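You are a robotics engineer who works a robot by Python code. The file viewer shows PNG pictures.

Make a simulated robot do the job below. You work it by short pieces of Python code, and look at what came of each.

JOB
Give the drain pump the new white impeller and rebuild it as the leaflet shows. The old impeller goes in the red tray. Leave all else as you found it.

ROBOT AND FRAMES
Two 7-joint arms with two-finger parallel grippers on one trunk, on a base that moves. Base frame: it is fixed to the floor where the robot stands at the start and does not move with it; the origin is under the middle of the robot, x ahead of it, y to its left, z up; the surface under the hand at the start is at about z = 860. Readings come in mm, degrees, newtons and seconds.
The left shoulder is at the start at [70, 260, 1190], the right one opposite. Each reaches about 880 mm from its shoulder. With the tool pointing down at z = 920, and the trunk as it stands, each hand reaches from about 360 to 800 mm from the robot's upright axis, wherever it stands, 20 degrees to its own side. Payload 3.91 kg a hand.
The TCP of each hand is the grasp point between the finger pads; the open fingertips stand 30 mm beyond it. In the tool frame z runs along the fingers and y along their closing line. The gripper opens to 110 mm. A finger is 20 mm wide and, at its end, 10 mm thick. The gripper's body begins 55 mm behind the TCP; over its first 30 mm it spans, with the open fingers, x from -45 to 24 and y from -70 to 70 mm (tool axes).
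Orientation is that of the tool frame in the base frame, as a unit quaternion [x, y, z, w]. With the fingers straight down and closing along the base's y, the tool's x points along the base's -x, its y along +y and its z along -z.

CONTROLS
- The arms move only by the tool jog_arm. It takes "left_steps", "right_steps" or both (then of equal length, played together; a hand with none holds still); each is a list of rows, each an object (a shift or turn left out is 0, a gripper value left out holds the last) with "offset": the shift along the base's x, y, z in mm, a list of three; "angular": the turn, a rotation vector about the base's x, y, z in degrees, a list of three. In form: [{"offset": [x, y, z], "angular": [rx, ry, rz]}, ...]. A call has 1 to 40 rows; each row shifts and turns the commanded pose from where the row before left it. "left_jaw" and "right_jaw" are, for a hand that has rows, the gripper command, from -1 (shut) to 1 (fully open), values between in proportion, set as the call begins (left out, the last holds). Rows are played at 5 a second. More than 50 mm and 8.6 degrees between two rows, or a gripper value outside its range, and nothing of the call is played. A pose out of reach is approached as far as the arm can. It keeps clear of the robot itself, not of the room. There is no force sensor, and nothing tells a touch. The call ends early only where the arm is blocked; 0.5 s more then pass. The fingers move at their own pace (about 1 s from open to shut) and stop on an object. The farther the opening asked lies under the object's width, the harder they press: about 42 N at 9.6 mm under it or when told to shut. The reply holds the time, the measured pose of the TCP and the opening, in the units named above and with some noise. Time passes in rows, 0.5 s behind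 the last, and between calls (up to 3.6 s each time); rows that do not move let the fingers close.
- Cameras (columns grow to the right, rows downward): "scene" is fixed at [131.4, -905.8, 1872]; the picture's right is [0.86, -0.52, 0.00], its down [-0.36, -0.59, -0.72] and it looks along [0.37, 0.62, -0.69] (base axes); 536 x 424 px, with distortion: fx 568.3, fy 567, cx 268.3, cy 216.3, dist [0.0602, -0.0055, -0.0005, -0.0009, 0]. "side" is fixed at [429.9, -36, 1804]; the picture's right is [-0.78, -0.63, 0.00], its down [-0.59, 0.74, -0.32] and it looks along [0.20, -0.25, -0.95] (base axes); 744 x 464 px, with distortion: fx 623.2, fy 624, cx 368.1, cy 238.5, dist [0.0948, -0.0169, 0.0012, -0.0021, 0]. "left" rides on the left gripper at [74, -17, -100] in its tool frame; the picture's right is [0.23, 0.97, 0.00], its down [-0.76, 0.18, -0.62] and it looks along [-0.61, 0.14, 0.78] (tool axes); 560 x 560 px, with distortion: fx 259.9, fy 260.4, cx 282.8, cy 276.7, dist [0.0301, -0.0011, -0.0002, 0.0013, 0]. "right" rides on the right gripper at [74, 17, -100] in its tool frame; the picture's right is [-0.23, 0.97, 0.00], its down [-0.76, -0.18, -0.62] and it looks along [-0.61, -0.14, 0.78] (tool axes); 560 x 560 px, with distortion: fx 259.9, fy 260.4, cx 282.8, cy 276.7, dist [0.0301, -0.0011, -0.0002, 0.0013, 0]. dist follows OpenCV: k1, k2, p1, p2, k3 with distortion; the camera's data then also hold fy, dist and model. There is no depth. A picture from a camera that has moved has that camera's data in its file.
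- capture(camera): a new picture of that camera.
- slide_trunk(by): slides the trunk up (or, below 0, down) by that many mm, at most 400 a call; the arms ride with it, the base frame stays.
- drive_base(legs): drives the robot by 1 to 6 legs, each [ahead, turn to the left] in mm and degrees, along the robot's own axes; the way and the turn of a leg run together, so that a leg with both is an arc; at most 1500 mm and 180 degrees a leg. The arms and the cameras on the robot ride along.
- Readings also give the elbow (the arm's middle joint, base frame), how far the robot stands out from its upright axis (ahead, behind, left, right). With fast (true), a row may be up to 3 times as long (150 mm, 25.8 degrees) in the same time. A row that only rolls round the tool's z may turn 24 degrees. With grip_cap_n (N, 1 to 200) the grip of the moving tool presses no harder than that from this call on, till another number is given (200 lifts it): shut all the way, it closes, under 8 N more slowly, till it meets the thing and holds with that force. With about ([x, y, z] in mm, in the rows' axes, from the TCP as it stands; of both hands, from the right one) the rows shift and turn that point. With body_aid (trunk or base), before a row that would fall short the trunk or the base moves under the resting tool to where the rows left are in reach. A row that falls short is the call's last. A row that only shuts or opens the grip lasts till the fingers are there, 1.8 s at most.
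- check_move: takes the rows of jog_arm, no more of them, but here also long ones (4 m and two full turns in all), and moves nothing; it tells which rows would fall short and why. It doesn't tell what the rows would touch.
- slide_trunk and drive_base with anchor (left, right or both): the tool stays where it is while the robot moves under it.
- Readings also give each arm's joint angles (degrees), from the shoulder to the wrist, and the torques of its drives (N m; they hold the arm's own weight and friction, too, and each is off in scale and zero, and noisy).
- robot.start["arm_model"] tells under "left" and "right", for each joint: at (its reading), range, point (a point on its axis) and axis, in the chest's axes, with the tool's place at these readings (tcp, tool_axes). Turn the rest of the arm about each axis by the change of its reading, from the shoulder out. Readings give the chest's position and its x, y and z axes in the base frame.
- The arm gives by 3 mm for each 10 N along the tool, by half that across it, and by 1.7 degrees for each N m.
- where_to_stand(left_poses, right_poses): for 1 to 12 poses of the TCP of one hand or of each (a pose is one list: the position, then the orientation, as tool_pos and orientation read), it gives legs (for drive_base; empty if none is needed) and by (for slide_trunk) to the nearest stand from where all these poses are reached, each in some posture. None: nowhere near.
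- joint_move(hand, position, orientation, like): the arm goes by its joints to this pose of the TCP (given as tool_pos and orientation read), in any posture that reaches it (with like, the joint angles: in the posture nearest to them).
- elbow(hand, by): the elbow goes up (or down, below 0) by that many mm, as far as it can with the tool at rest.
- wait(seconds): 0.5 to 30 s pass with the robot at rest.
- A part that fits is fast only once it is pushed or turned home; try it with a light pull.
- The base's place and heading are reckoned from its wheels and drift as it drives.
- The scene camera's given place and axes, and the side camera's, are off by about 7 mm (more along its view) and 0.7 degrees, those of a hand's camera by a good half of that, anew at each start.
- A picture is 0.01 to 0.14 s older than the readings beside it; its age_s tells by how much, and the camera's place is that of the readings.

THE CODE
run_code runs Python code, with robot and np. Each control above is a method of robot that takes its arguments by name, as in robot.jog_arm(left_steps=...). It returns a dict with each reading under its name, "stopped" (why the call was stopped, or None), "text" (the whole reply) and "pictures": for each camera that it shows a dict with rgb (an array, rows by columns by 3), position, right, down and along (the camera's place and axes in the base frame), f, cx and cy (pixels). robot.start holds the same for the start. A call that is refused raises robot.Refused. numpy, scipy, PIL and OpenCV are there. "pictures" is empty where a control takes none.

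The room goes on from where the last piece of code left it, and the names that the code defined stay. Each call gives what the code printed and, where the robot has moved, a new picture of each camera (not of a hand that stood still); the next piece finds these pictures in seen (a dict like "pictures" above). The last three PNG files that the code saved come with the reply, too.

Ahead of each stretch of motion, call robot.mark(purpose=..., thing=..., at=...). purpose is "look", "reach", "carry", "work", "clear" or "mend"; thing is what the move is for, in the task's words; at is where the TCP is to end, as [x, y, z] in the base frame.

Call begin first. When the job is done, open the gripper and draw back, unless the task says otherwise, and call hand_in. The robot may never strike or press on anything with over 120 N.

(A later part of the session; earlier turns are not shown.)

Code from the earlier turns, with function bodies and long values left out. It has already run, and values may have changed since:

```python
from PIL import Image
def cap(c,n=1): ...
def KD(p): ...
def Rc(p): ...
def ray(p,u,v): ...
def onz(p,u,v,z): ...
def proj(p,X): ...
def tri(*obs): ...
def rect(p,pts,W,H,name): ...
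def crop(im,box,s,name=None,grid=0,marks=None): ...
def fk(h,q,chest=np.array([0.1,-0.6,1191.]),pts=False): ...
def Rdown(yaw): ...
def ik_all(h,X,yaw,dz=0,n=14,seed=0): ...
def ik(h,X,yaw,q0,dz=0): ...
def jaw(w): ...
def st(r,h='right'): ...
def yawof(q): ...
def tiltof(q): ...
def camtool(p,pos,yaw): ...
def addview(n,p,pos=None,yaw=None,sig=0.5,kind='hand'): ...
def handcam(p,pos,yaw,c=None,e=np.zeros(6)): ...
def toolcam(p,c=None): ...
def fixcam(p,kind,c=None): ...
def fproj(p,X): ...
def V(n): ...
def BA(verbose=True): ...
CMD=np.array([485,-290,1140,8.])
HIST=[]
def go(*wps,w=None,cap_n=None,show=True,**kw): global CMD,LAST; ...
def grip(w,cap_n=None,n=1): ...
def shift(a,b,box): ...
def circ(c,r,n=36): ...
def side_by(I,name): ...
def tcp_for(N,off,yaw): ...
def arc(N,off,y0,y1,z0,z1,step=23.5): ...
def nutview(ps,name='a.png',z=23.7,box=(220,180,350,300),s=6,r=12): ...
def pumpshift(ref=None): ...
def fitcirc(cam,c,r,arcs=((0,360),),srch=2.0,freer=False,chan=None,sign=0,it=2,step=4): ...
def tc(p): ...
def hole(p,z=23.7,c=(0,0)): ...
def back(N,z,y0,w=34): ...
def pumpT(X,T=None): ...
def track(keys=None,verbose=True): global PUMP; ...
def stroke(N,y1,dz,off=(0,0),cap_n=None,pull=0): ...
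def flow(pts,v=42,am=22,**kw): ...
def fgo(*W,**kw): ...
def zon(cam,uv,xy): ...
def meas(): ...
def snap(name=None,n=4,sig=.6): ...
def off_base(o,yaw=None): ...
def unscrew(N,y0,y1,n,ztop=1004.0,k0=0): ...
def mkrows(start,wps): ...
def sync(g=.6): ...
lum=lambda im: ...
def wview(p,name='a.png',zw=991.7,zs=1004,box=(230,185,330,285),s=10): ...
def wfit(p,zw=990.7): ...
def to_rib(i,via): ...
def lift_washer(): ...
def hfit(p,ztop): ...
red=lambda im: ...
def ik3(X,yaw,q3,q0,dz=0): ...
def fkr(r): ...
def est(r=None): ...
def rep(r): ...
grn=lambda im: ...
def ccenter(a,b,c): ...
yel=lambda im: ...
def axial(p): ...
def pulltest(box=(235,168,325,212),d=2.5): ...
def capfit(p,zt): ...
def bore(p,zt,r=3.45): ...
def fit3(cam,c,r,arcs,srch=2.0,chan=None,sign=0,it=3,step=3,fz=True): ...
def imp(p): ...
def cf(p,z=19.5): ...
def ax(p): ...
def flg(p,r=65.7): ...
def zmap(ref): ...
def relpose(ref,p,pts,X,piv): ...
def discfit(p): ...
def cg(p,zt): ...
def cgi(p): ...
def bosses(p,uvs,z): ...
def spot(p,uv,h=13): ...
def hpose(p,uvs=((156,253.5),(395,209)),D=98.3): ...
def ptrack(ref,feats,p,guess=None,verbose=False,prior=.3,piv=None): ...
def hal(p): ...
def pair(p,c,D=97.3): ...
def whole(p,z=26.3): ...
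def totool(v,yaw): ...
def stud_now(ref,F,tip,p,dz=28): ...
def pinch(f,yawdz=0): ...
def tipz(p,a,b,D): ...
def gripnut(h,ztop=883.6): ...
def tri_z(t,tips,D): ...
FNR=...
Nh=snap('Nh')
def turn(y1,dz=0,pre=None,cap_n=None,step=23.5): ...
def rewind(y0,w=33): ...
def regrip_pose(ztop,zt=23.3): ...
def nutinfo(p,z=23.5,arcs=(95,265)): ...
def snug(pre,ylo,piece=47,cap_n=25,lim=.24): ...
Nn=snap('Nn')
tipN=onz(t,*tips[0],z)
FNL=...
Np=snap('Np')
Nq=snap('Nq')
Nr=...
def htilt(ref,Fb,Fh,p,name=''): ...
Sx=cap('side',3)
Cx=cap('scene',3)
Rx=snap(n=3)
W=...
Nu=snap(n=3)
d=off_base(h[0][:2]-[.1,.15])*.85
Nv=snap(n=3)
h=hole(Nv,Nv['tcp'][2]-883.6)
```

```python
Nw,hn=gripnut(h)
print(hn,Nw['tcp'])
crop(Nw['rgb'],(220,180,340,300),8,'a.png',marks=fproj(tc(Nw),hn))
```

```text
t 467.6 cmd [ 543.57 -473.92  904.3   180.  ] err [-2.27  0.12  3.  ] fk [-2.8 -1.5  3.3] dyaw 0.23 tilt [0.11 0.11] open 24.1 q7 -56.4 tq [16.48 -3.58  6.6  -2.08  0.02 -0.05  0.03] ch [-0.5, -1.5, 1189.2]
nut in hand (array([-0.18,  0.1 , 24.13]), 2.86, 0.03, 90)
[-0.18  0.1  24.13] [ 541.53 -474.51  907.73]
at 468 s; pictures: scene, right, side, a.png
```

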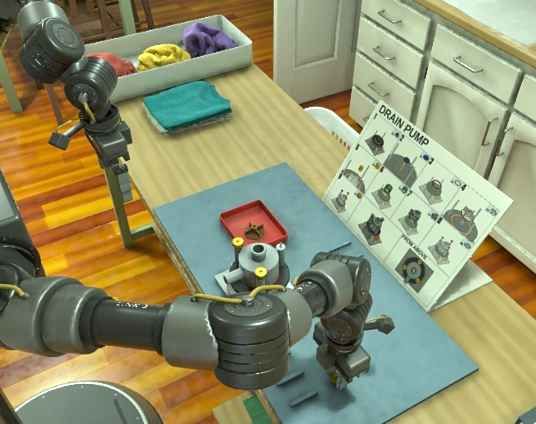

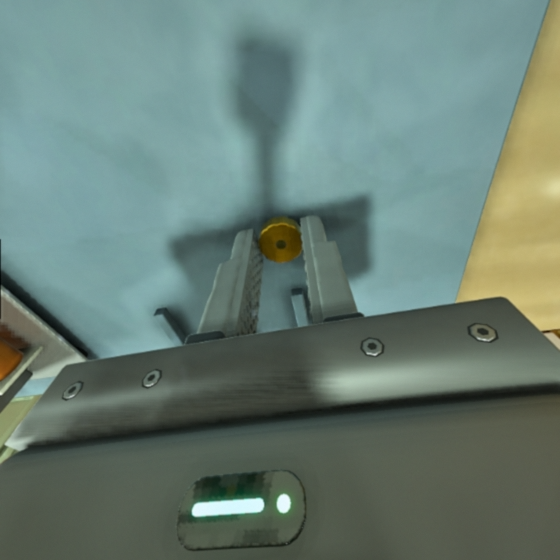

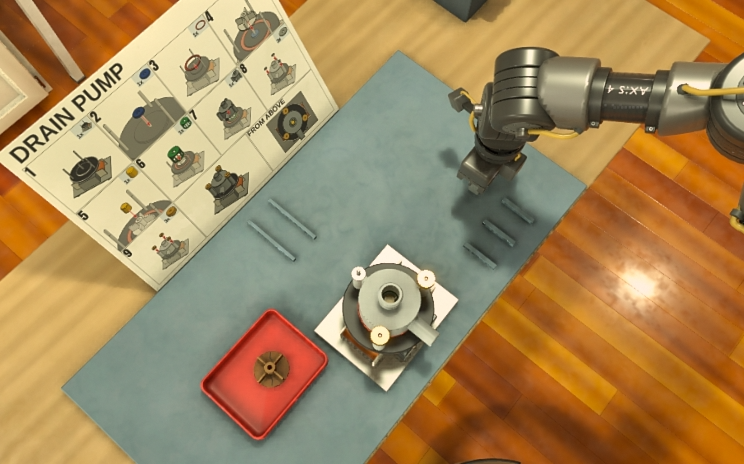

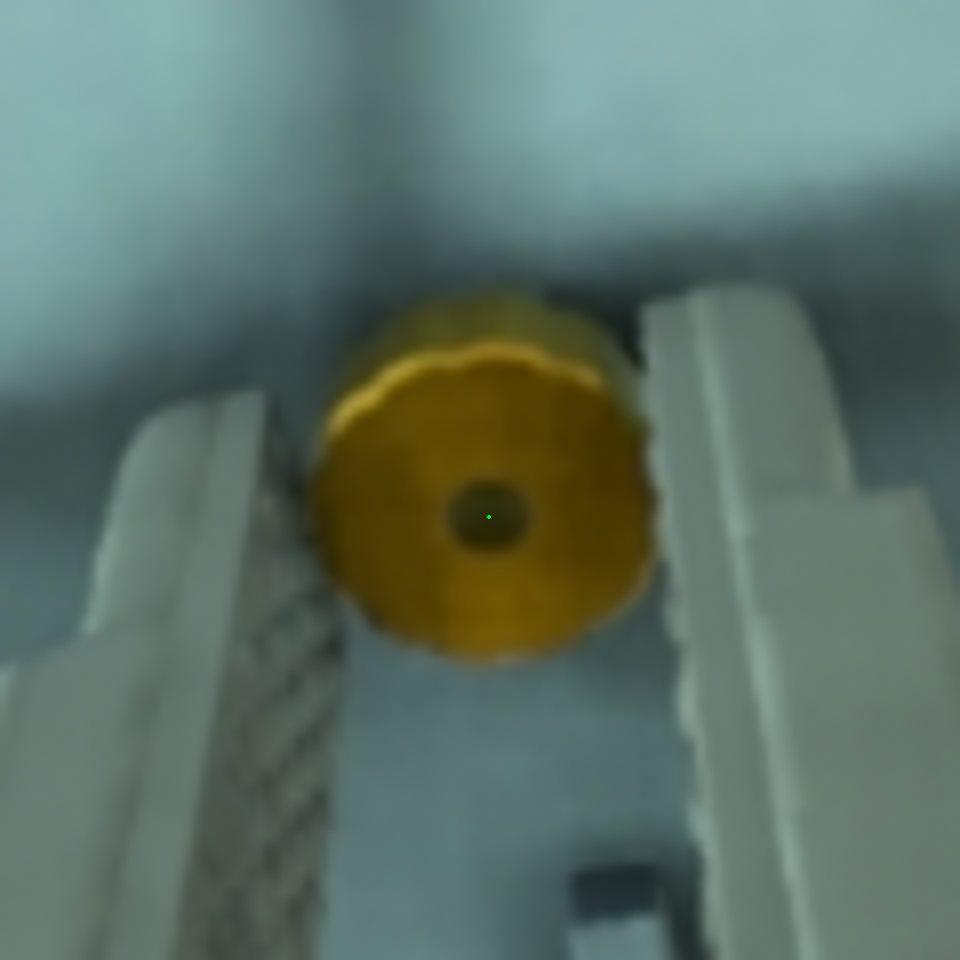

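```python
robot.mark(purpose='carry',thing='third thumb nut',at=[578.8,-209.8,1031])
W=flow([(543.6,-473.5,935,183),(553,-440,1005,215),(570,-335,1066,270),(579,-240,1073,312),(580.3,-209.3,1070,322)])
print(np.round(W,1)[:,:4])
fgo(*W)
Nx=snap(n=4); print(Nx['tcp'], hole(Nx,hn[2]))
crop(Nx['rgb'],(110,90,430,330),4,'a.png',grid=20)
```

```text
[[ 543.6 -473.7  924.4  181.5]
 [ 545.7 -466.5  963.5  191.8]
 [ 551.5 -446.1  997.5  210.2]
 [ 557.4 -418.3 1025.9  228.9]
 [ 563.  -385.4 1048.1  246. ]
 [ 568.3 -348.6 1063.2  263.5]
 [ 573.  -309.2 1069.1  282.3]
 [ 576.9 -269.3 1072.2  300.3]
 [ 579.5 -229.2 1072.5  315.8]
 [ 580.3 -209.3 1070.   322. ]]
t 470.1 cmd [ 580.27 -209.32 1070.    322.  ] err [-0.97 -2.88 -0.8 ] fk [-1.5 -2.8 -1.3] dyaw 0.08 tilt [-0.25  0.33] open 23.9 q7 -165.6 tq [18.    0.05  5.3  -4.24  0.14  0.03  0.05] ch [-0.7, -0.9, 1188.9]
[ 579.88 -212.05 1069.32] (array([-0.12,  0.18, 24.13]), 2.7, 0.04, 90)
at 470 s; pictures: scene, right, side, a.png
```

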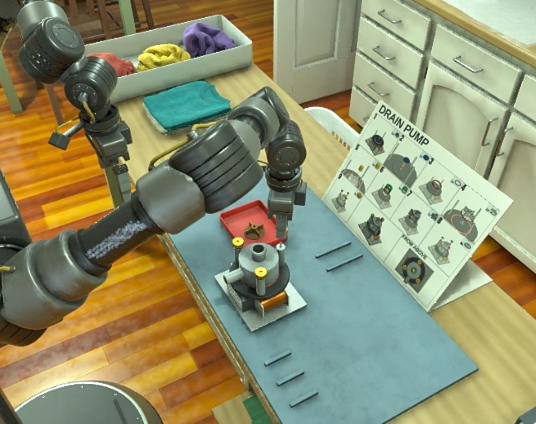

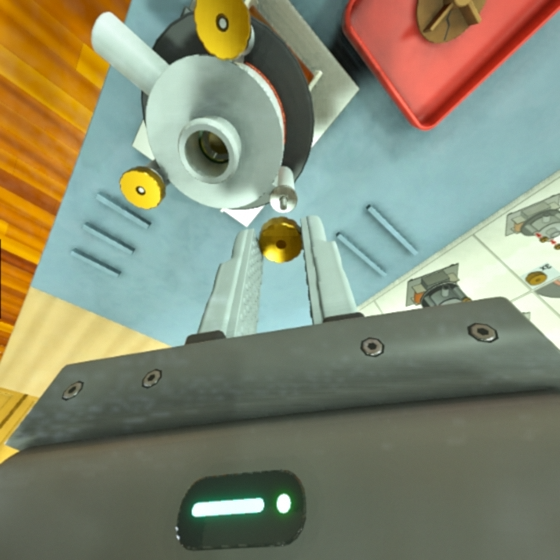

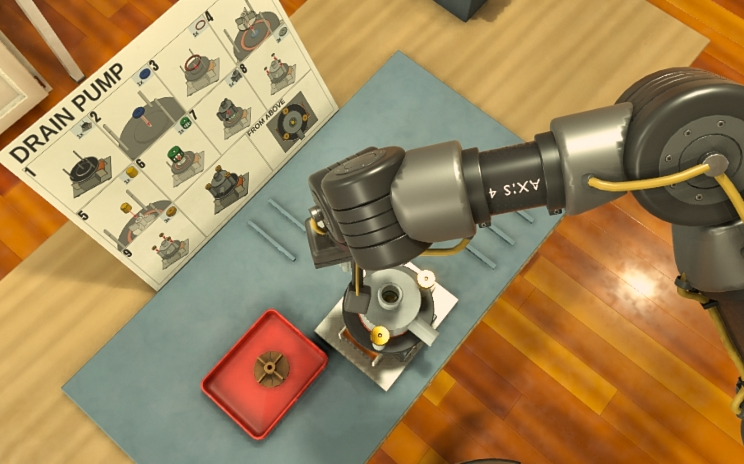

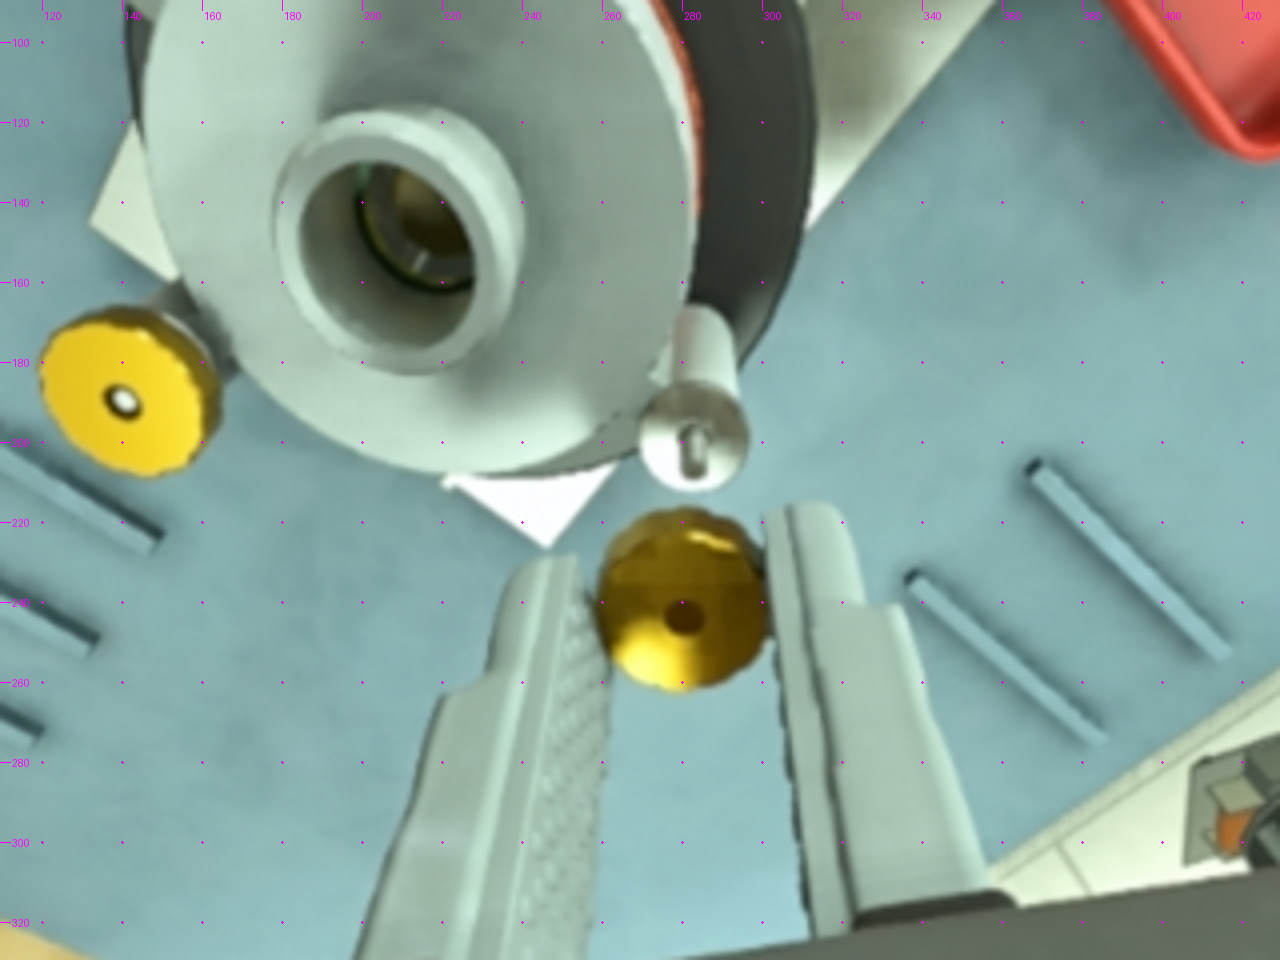

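```python
A=[crop(Nx['rgb'],b,14,grid=5) for b in ((265,182,301,218),(122,171,158,207),(204,4,240,40))]
I=Image.new('RGB',(1512,504)); [I.paste(a,(504*i,0)) for i,a in enumerate(A)]; I.save('a.png')
crop(Nx['rgb'],(60,0,460,300),3.5,'b.png',grid=20)
print(FNL)
print(FNR)
```

```text
[((178.7, 266.3), 1003.5, 7), ((280.3, 295), 993, 7), ((158.5, 187), 874, 5), ((293, 88), 874, 5), ((350, 211), 874, 5), ((199, 146), 957, 5), ((178, 163.5), 957, 5), ((298, 137.5), 915, 4), ((328, 204), 915, 4), ((183, 220.5), 915, 4), ((284, 167), 940, 6), ((282, 200), 993, 6), ((232, 191), 965, 5), ((118.5, 299), 884, 7), ((431, 187), 895, 7)]
[((429.3, 93.8), 1003.3, 5), ((399.5, 242.3), 1000, 5), ((227, 148), 874, 5), ((446, 142.5), 874, 5), ((302, 52), 957, 6), ((277, 80), 957, 6), ((404, 50.5), 915, 5), ((343, 50), 915, 4), ((260.5, 176), 915, 4), ((433, 127), 915, 4), ((370, 211), 1014, 7), ((352, 196), 1014, 6), ((390, 186), 1014, 6), ((372, 176), 1014, 6), ((421, 73), 990, 6), ((402, 100), 990, 6)]
at 470 s; pictures: a.png, b.png
```

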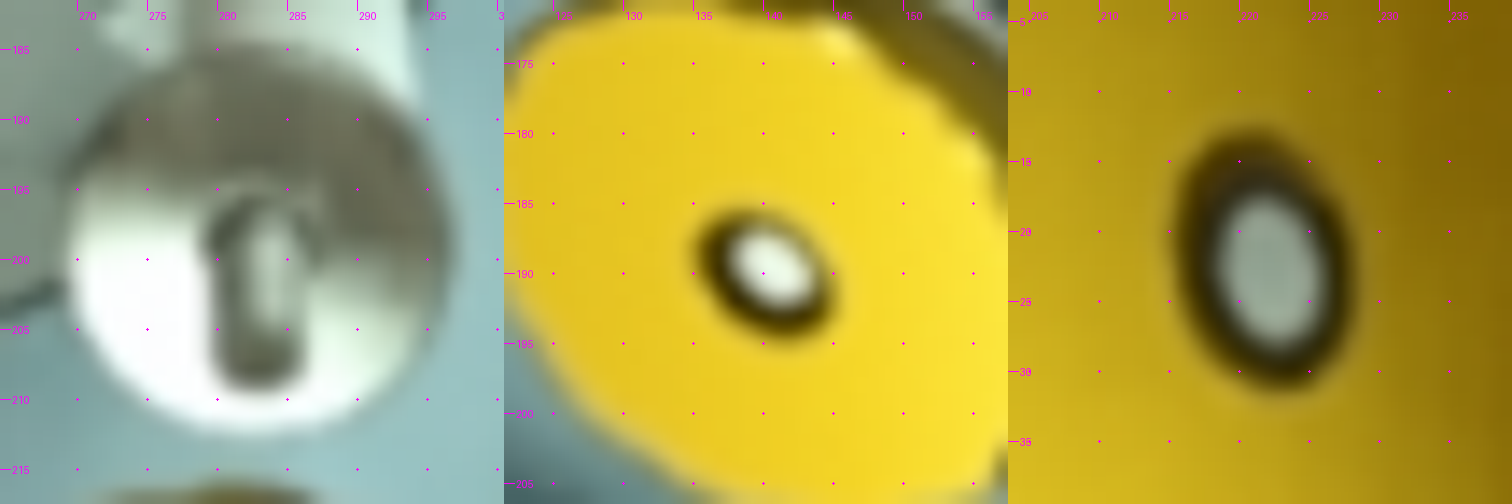

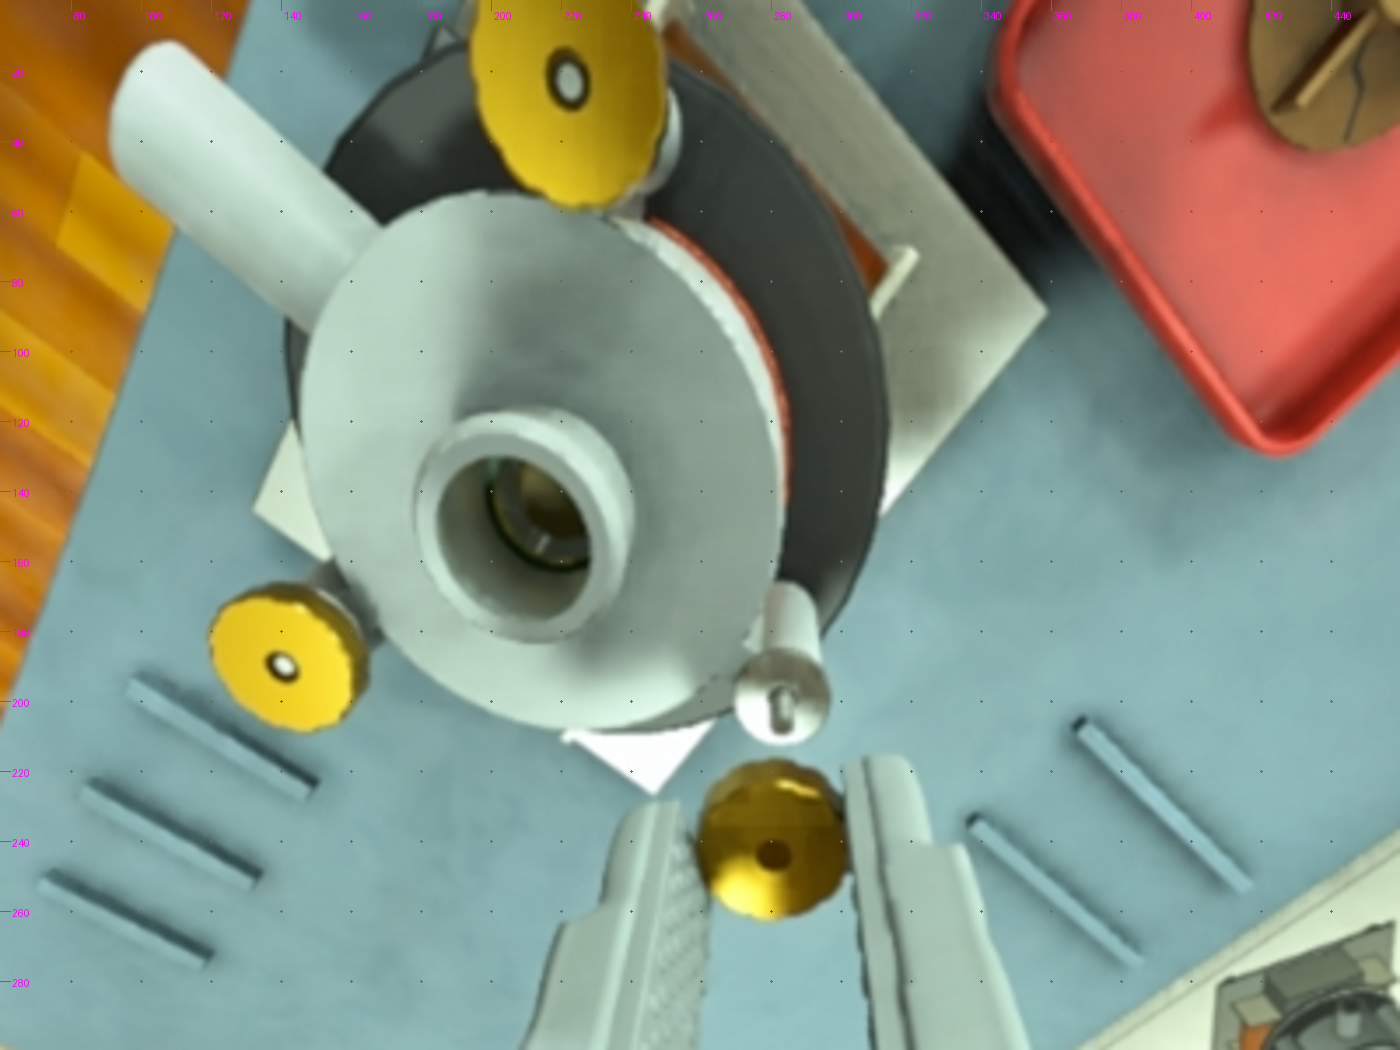

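```python
t=tc(Nx)
for vF in (206.4,206.9,207.3):
    tips=[(140.7,189.6),(222.3,22.7),(282.8,vF)]
    z,res=tri_z(t,tips,(97.3,91.0,90.6)); print(vF,z,res,onz(t,*tips[2],z),onz(t,*tips[2],Nx['tcp'][2]-1003.3),Nx['tcp'][2]-1003.3)
print(tipN, Nn['tcp'], fproj(tc(Nn),tipN))
print([onz(Nx,*u,1003.3).round(1) for u in tips])
A=[crop(Nx['rgb'],(265,182,301,218),14,grid=5,marks=[(282.8,206.9)])]
u=fproj(tc(Nn),tipN)[0]; b=(int(u[0])-18,int(u[1])-24,int(u[0])+18,int(u[1])+12)
A.append(crop(Nn['rgb'],b,14,grid=5,marks=[u]))
I=Image.new('RGB',(1008,504)); [I.paste(a,(504*i,0)) for i,a in enumerate(A)]; I.save('a.png')
```

```text
206.4 66.1303325366369 [ 0.57 -0.15 -0.46] [ 3.08  2.16 66.13] [ 3.13  2.17 66.02] 66.01611451552208
206.9 65.91652444103798 [ 0.44 -0.23 -0.25] [ 2.83  2.1  65.92] [ 2.79  2.09 66.02] 66.01611451552208
207.3 65.74426929231626 [ 0.34 -0.29 -0.08] [ 2.63  2.05 65.74] [ 2.51  2.03 66.02] 66.01611451552208
[ 1.92  2.32 70.34] [ 502.91 -161.42 1073.95] [[283.4 205.4]]
[array([ 502. , -257. , 1003.3]), array([ 503.3, -159.2, 1003.3]), array([ 579.1, -208.9, 1003.3])]
at 470 s; pictures: a.png
```

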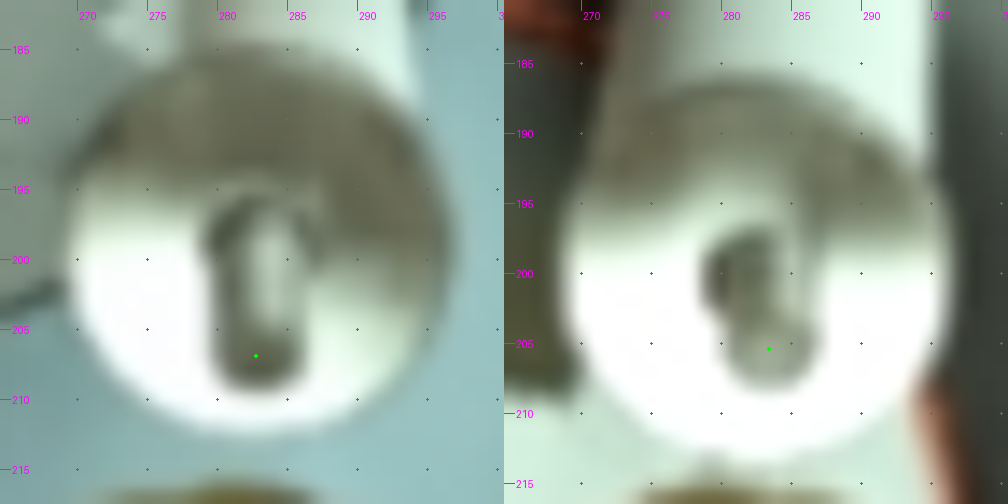

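```python
tipN3=np.array([3.05,2.15,66.1]); hn=np.array([-.15,.15,24.13])
FNF=[((140.7,189.6),1003.3,7),((132.5,145.5),874,5),((246,225.5),874,5),((358,88.5),874,5),((368,206.5),884,6),((337,234),884,6),((148,226),884,6),((132,252),884,6),((118,274),884,6),((415,253),884,6),((384,274),884,6),((320,72.5),915,4),((221,210),915,4),((424,127),895,7),((196,179),1014,7),((184,160),1014,7),((200,130),1014,7),((224,170),1014,7),((282.8,206.5),1003.3,4)]
print(ptrack(Nx,FNF,snap(n=2),verbose=True))
go(*flow([(579.8,-207.5,1052,322),(579.8,-207.4,1041,322)],v=14,am=8.3))
Ny=snap(n=4); s=stud_now(Nx,FNF,tipN3,Ny,37); print('gap',s[2]-hn[2]-12.5,'off',s[:2]-hn[:2],Ny['tcp'])
crop(Ny['rgb'],(220,160,340,280),8,'a.png',marks=fproj(tc(Ny),s))
```

```text
[0, 1, 2, 3, 4, 5, 6, 7, 8, 9, 10, 11, 12, 13, 14, 15, 16, 17, 18] [-0.  -0.  -0.   0.   0.   0.1  0.   0.   0.  -0.   0.   0.  -0.  -0.  -0.  -0.   0.   0.   0.   0.1 -0.  -0.  -0.  -0.  -0.  -0.   0.  -0.   0.   0.   0.
  0.   0.   0.  -0.   0.  -0.  -0.1 -0.  -0. ]
(array([-0.  ,  0.02,  0.01, -0.01, -0.  ,  0.  ]), 19, np.float64(0.02))
t 471.4 cmd [ 579.77 -207.42 1041.    322.  ] err [-0.47  0.42  1.3 ] fk [-0.2 -0.1  0.1] dyaw 0.08 tilt [-0.11  0.04] open 23.9 q7 -164.0 tq [18.29  0.26  5.41 -4.    0.09 -0.2   0.05] ch [-0.5, -0.7, 1188.9]
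stud in tool [ 1.25 -1.61 39.16] (array([  0.89,   4.07, -26.94,  -0.13,   0.08,  -0.02]), 16, np.float64(0.18))
gap 2.5299999999999976 off [ 1.4  -1.76] [ 580.33 -207.37 1041.82]
at 471 s; pictures: scene, right, side, a.png
```

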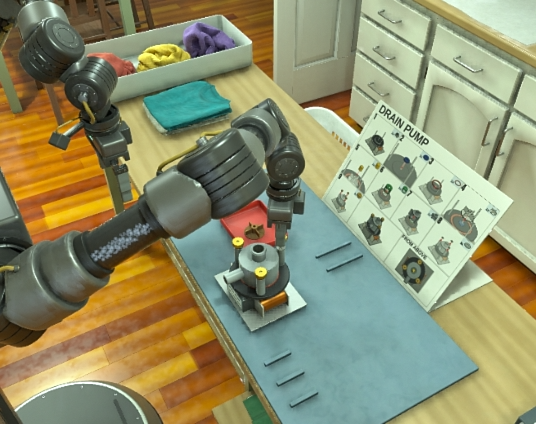

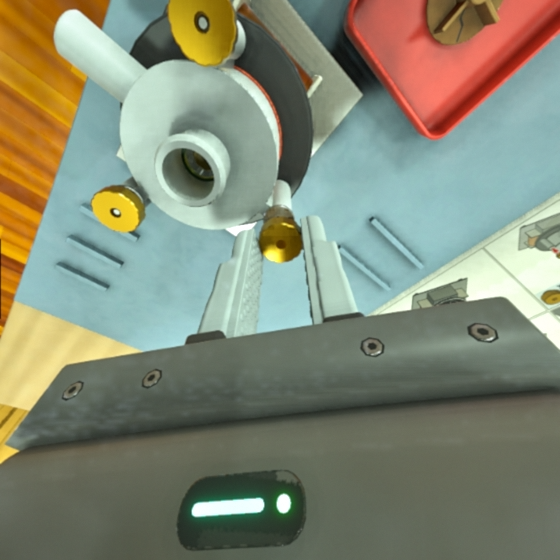

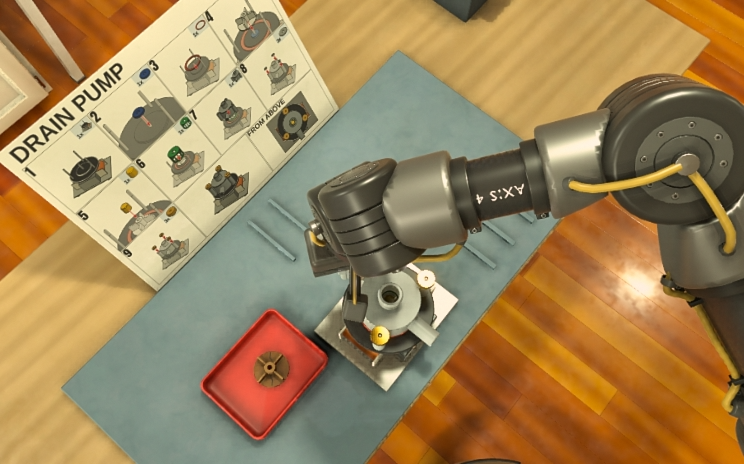

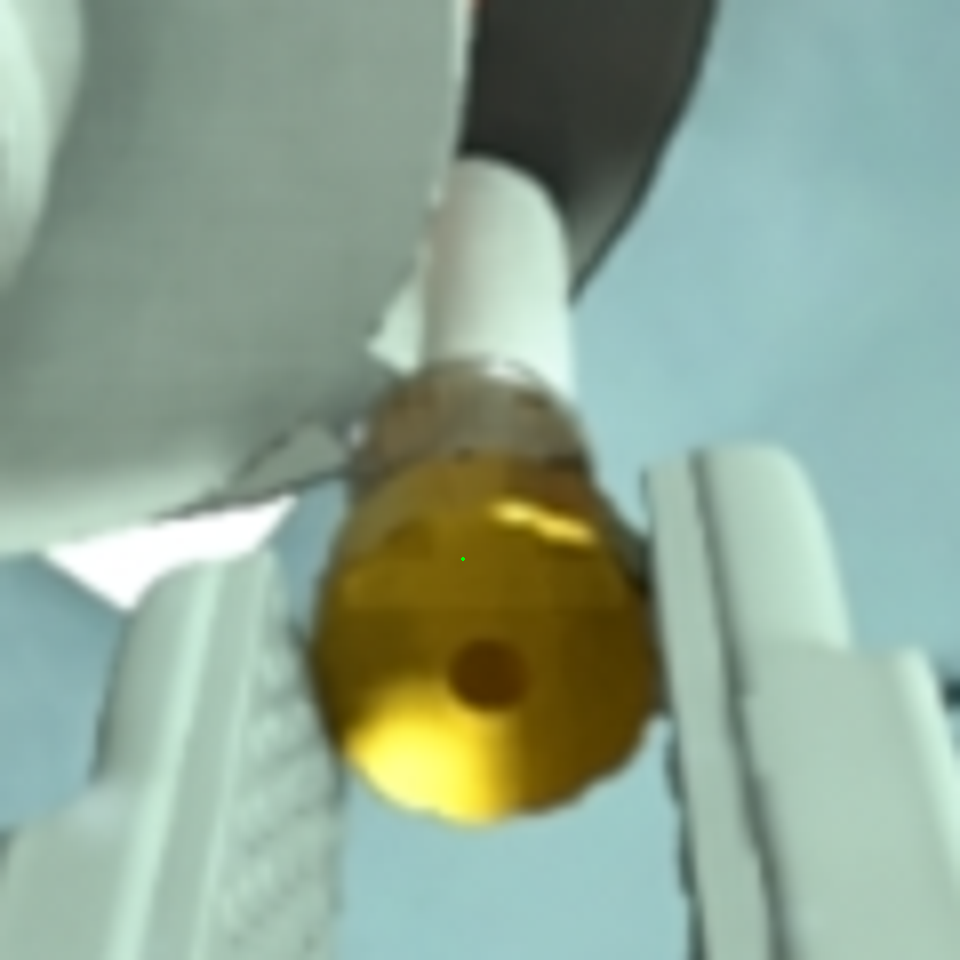

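```python
def nudge(s,dz,k=.7):
    d=off_base(s[:2]-hn[:2])*k
    go((CMD[0]+d[0],CMD[1]+d[1],CMD[2]+dz,CMD[3],3,8))
    p=snap(n=4); s=stud_now(Nx,FNF,tipN3,p,37); print('gap',round(s[2]-hn[2]-12.5,2),'off',(s[:2]-hn[:2]).round(2),p['tcp'],'nut',hole(p,hn[2])[0]); return p,s
Nz,s=nudge(s,-1.6,.72)
```

```text
t 471.9 cmd [ 578.17 -207.82 1039.4   322.  ] err [0.03 0.22 1.2 ] fk [-0.6 -0.2  0.6] dyaw 0.08 tilt [-0.11  0.04] open 23.9 q7 -163.7 tq [18.2   0.04  5.16 -4.15  0.08 -0.03  0.04] ch [-0.6, -0.7, 1188.9]
stud in tool [-0.37 -0.53 37.74] (array([ -1.05,   4.22, -28.36,  -0.15,   0.11,  -0.06]), 15, np.float64(0.24))
gap 1.11 off [-0.22 -0.68] [ 578.4  -208.24 1040.47] nut [-0.12  0.08 24.13]
at 472 s; pictures: scene, side
```

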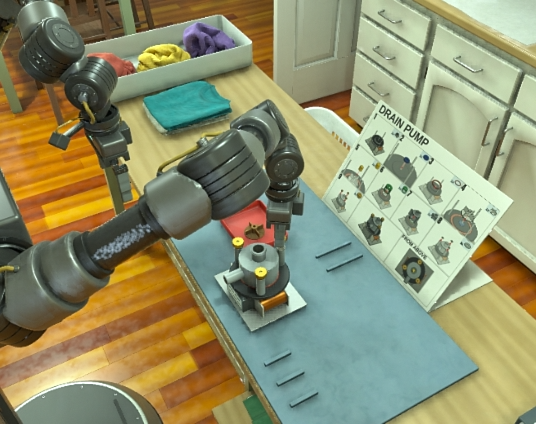

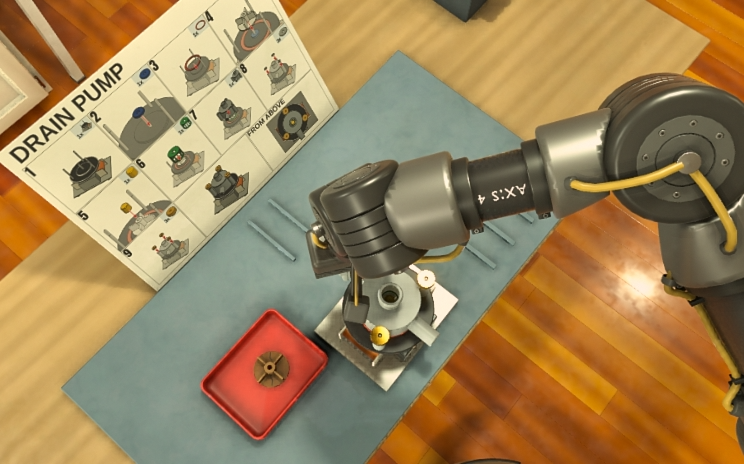

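```python
N11,s=nudge(s,-6,.7)
```

```text
t 472.9 cmd [ 577.97 -208.32 1033.4   322.  ] err [-0.17  0.02  3.1 ] fk [-0.6 -0.6  2. ] dyaw 0.08 tilt [0.04 0.11] open 23.9 q7 -163.3 tq [17.67 -0.48  5.44 -2.55 -0.13  0.44  0.14] ch [-0.3, -1.6, 1189.1]
stud in tool [ 0.7   0.24 32.86] (array([ -0.68,   2.95, -33.24,  -0.12,  -0.08,  -0.14]), 14, np.float64(0.18))
gap -3.77 off [0.85 0.09] [ 578.35 -208.71 1036.15] nut [-0.16  0.06 24.13]
at 473 s; pictures: scene, right, side
```

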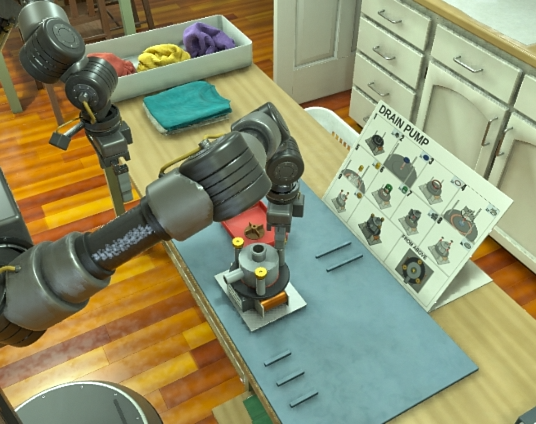

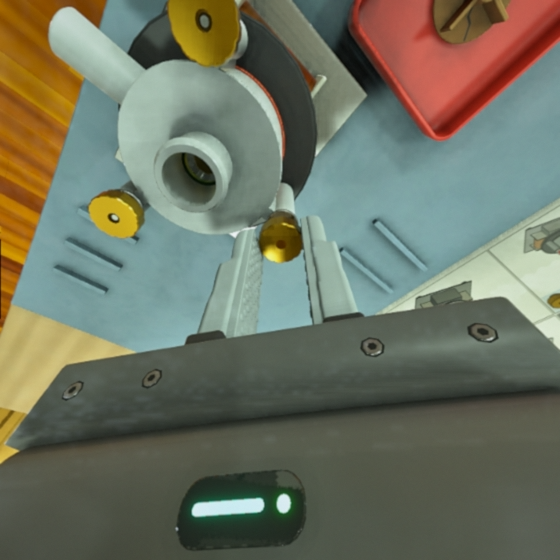

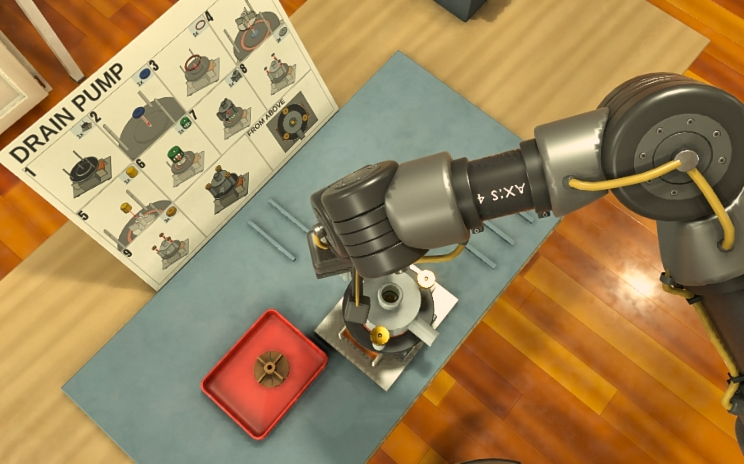

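```python
N12,s=nudge(s,-6.0,.6)
crop(N12['rgb'],(220,160,340,280),8,'a.png',marks=fproj(tc(N12),s))
```

```text
t 473.6 cmd [ 577.57 -207.92 1027.4   322.  ] err [ 0.53 -1.48  2.7 ] fk [ 0.1 -1.5  1.7] dyaw -0.07 tilt [0.04 0.11] open 23.9 q7 -163.1 tq [16.45 -1.22  4.83 -1.43 -0.25  0.77  0.02] ch [0.1, -1.4, 1189.2]
stud in tool [ 1.15  0.07 27.3 ] (array([ -0.22,   2.81, -38.8 ,  -0.15,  -0.24,   0.01]), 14, np.float64(0.15))
gap -9.33 off [ 1.3  -0.08] [ 578.85 -209.04 1029.85] nut [-0.19  0.22 24.13]
at 474 s; pictures: scene, right, side, a.png
```

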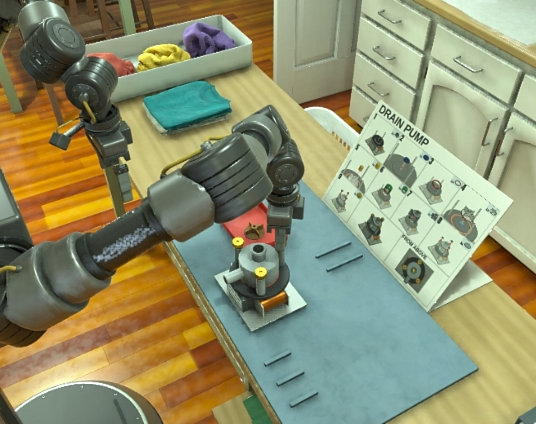

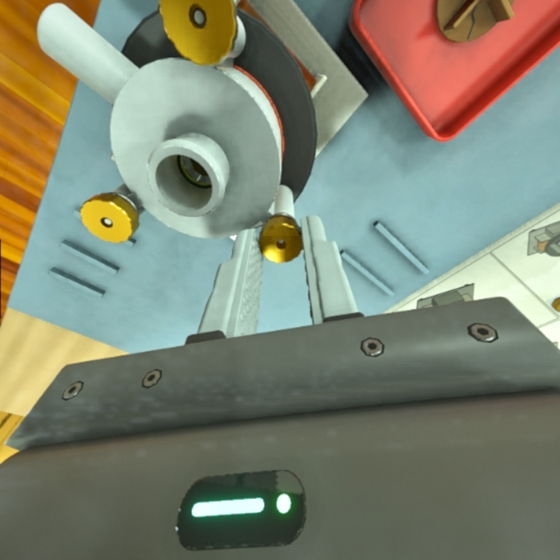

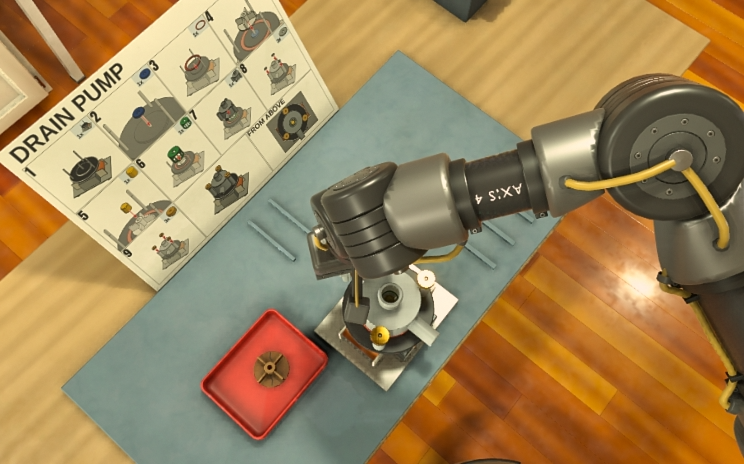

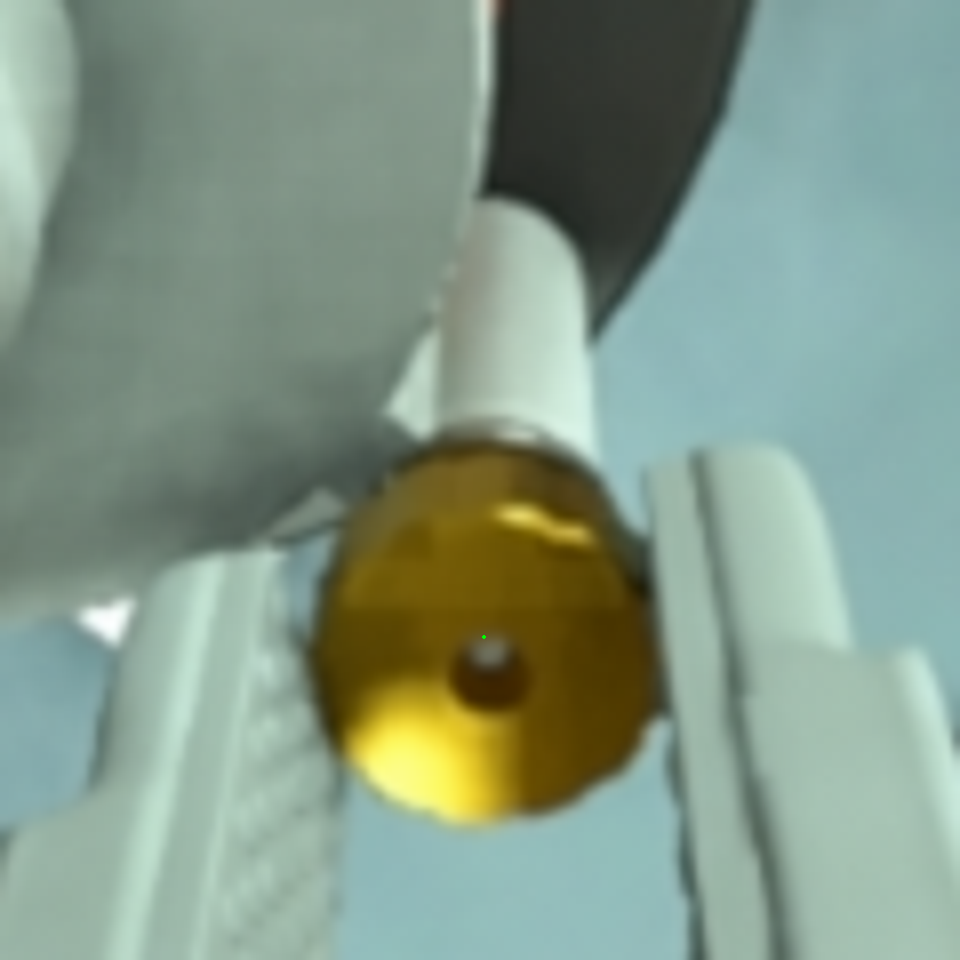

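```python
L_=[('Nh',Nh),('Np',Np),('Nq',Nq),('Nr',Nr),('N12',N12)]
I=Image.new('RGB',(400*len(L_),400))
for i,(n,p) in enumerate(L_):
    try: c,tp,_,_=nutinfo(p,24)
    except Exception as e: c=tp=None
    print(n,p['tcp'].round(1),round(p['yaw']),c,tp)
    I.paste(crop(p['rgb'],(268,231,293,256),16),(400*i,0))
I.save('a.png')
for c,r in HIST[-40:]:
    if c[2]>1020 and c[2]<1045: print(c.round(1), (np.array(r['right_tool_pos'])-c[:3]).round(1), r['right_opening'], r['right_joint torques'])
```

```text
Nh [ 501.8 -257.1 1032.3] 333 [ 0.45  0.31 24.  ] [-0.46 -3.06]
Np [ 502.5 -158.8 1042.3] 341 [ 0.75  0.3  24.  ] [-0.08  4.28]
Nq [ 503.8 -157.8 1035.8] 341 [ 0.77  0.32 24.  ] [0.53 4.32]
Nr [ 502.8 -158.3 1032.3] 341 [ 1.12  0.38 24.  ] [ 0.14 -2.41]
N12 [ 578.8 -209.  1029.8] 322 [-0.11  0.24 24.  ] [-0.1  -3.02]
[ 502.1 -255.  1025.8  333. ] [-2.2  0.1  2.9] 33.6 [15.76, -1.86, 5.37, -3.48, -0.01, -0.11, 0.09]
[ 502.4 -256.2 1024.9  263. ] [-0.7  0.1  3.3] 24.2 [14.63, -1.04, 5.03, -1.99, -0.55, -0.09, -0.03]
[ 502.4 -256.2 1024.8  193. ] [ 0.2 -0.6  2.2] 24.2 [14.64, -1.39, 5.21, -1.34, -0.45, 0.31, 0.09]
[ 502.4 -256.2 1024.7  123. ] [-1.6 -1.2  1.7] 22.5 [14.99, -1.94, 4.97, -1.75, -0.77, -0.04, 0.11]
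[ 502.4 -256.2 1024.6   53. ] [-1.1 -1.3  1.6] 22.5 [15.53, -2.05, 4.95, -2.41, -0.99, -0.39, 0.09]
[ 502.4 -256.2 1024.5    0. ] [-1.4 -1.7  2.2] 22.5 [15.48, -1.59, 6.39, -3.2, -0.23, -0.04, 0.18]
[ 502.4 -256.2 1024.5  188. ] [-1.7 -1.8  1.7] 33.6 [16.28, -2.36, 5.34, -3.29, -0.07, 0.02, 0.03]
[ 503.  -256.4 1024.5  141. ] [-1.5 -1.8  3.1] 22.3 [15.71, -1.75, 5.91, -2.02, 0.29, 0.16, 0.19]
[ 503.  -256.4 1024.5   94. ] [-2.  -1.9  3. ] 23.1 [16.11, -1.28, 5.67, -3.5, -0.14, -0.18, 0.33]
[ 503.  -256.4 1024.5   94. ] [-1.8 -2.1  2.9] 36.4 [16.0, -1.65, 6.54, -2.29, 0.03, -0.08, 0.02]
[ 503.8 -157.9 1040.8  341. ] [-0.6 -1.7  2. ] 22.6 [16.93, 0.29, 5.57, -3.76, 0.11, -0.04, 0.03]
[ 503.7 -157.5 1039.5  341. ] [-1.8 -1.7  1.7] 22.6 [16.37, 0.19, 6.08, -3.29, 0.07, -0.09, 0.05]
[ 503.8 -157.2 1033.5  341. ] [-0.7 -0.2  1.8] 22.6 [16.48, -0.2, 5.56, -3.03, 0.1, -0.1, 0.08]
[ 503.8 -157.5 1028.   341. ] [-1.2 -1.4  4.4] 22.6 [15.62, 0.17, 4.99, -3.23, 0.39, -0.15, 0.02]
[ 503.8 -157.5 1028.   174. ] [-0.3 -1.9  3.2] 22.6 [15.24, -0.46, 5.79, -1.44, 0.48, 0.18, -0.03]
[ 503.8 -157.5 1028.     7. ] [-1.2 -1.   2.4] 22.6 [15.4, 0.23, 6.25, -2.45, 0.13, -0.09, 0.12]
[ 503.8 -157.5 1028.     7. ] [-1.3 -1.3  0.3] 36.7 [17.32, -0.24, 6.63, -2.29, 0.01, -0.05, 0.04]
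[ 502.5 -256.2 1025.     2. ] [-0.9  0.6 -0.4] 36.7 [15.86, -2.42, 6.04, -2.74, 0.02, -0.16, 0.08]
[ 502.2 -256.2 1026.4  333. ] [-0.4  0.   0.4] 22.6 [18.38, -1.48, 6.79, -3.81, -0.27, -0.14, -0.02]
[ 502.2 -256.2 1025.9  333. ] [-0.9 -0.2  2.2] 36.2 [15.49, -1.89, 5.8, -2.77, 0.09, -0.19, 0.0]
[ 503.8 -157.8 1027.   341. ] [-2.4 -0.4  2.9] 36.2 [17.25, 0.63, 5.81, -2.85, 0.06, -0.15, 0.03]
[ 503.5 -158.5 1026.3    7. ] [-0.9 -0.8  3.9] 23.7 [15.6, 0.52, 5.11, -2.04, -0.67, 0.01, 0.03]
[ 503.5 -158.5 1026.3  341. ] [-2.4 -0.3  2. ] 32.6 [16.88, 0.58, 4.68, -4.2, 0.0, -0.11, -0.01]
[ 503.5 -158.5 1025.6    7. ] [-1.8 -0.1  2.9] 22.4 [15.37, -0.16, 5.31, -2.47, 0.13, -0.05, 0.04]
[ 503.5 -158.5 1025.6  341. ] [-2.2 -1.7  1.5] 33.5 [15.79, 0.56, 4.99, -3.71, 0.0, 0.04, 0.03]
[ 503.3 -157.8 1025.4    7. ] [-2.1 -0.7  2.6] 22.7 [16.73, 0.68, 5.39, -2.97, -0.67, 0.03, -0.01]
[ 503.3 -157.8 1025.4    7. ] [-2.  -1.1  2.5] 36.6 [17.24, 0.08, 6.53, -2.77, -0.05, -0.09, 0.07]
[ 579.8 -207.4 1041.   322. ] [-0.5  0.4  1.3] 23.9 [18.29, 0.26, 5.41, -4.0, 0.09, -0.2, 0.05]
[ 578.2 -207.8 1039.4  322. ] [0.  0.2 1.2] 23.9 [18.2, 0.04, 5.16, -4.15, 0.08, -0.03, 0.04]
[ 578.  -208.3 1033.4  322. ] [-0.2  0.   3.1] 23.9 [17.67, -0.48, 5.44, -2.55, -0.13, 0.44, 0.14]
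[ 577.6 -207.9 1027.4  322. ] [ 0.5 -1.5  2.7] 23.9 [16.45, -1.22, 4.83, -1.43, -0.25, 0.77, 0.02]
at 474 s; pictures: a.png
```

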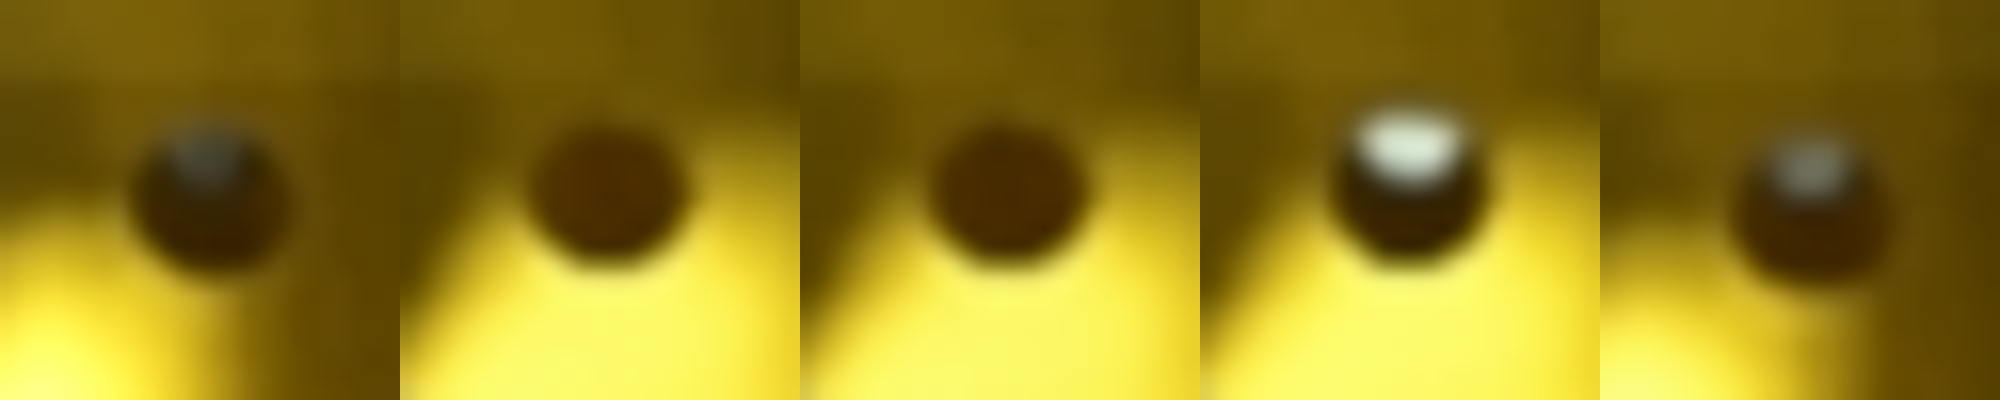

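```python
robot.mark(purpose='work',thing='third thumb nut',at=[578.6,-208.8,1028])
d=off_base(s[:2]-hn[:2])*.4
W=[(CMD[0]+d[0]*min(1,i/2),CMD[1]+d[1]*min(1,i/2),CMD[2]-1.0*min(1,i/8),322-330*i/15,42,24) for i in range(1,16)]
go(*W,w=0,cap_n=25)
N13=snap(n=3); c,tp,_,_=nutinfo(N13,24.1); print(c,tp,N13['tcp']); track()
crop(N13['rgb'],(220,160,340,280),8,'a.png')
```

```text
t 477.1 cmd [ 577.17 -207.62 1026.4    -8.  ] err [ 0.83 -0.38  4.1 ] fk [ 1.  -1.2  3.5] dyaw 0.09 tilt [ 0.09 -0.35] open 23.9 q7 162.5 tq [17.18 -0.9   6.72 -0.16  0.1   1.19 -0.01] ch [0.2, -0.8, 1190.7]
[-0.45  0.09 24.1 ] [-0.11 -3.13] [ 578.72 -208.18 1030.04]
pump [-1.01 -2.03  0.93] ['nR', 'pnr'] res 0.04
at 477 s; pictures: scene, right, side, a.png
```

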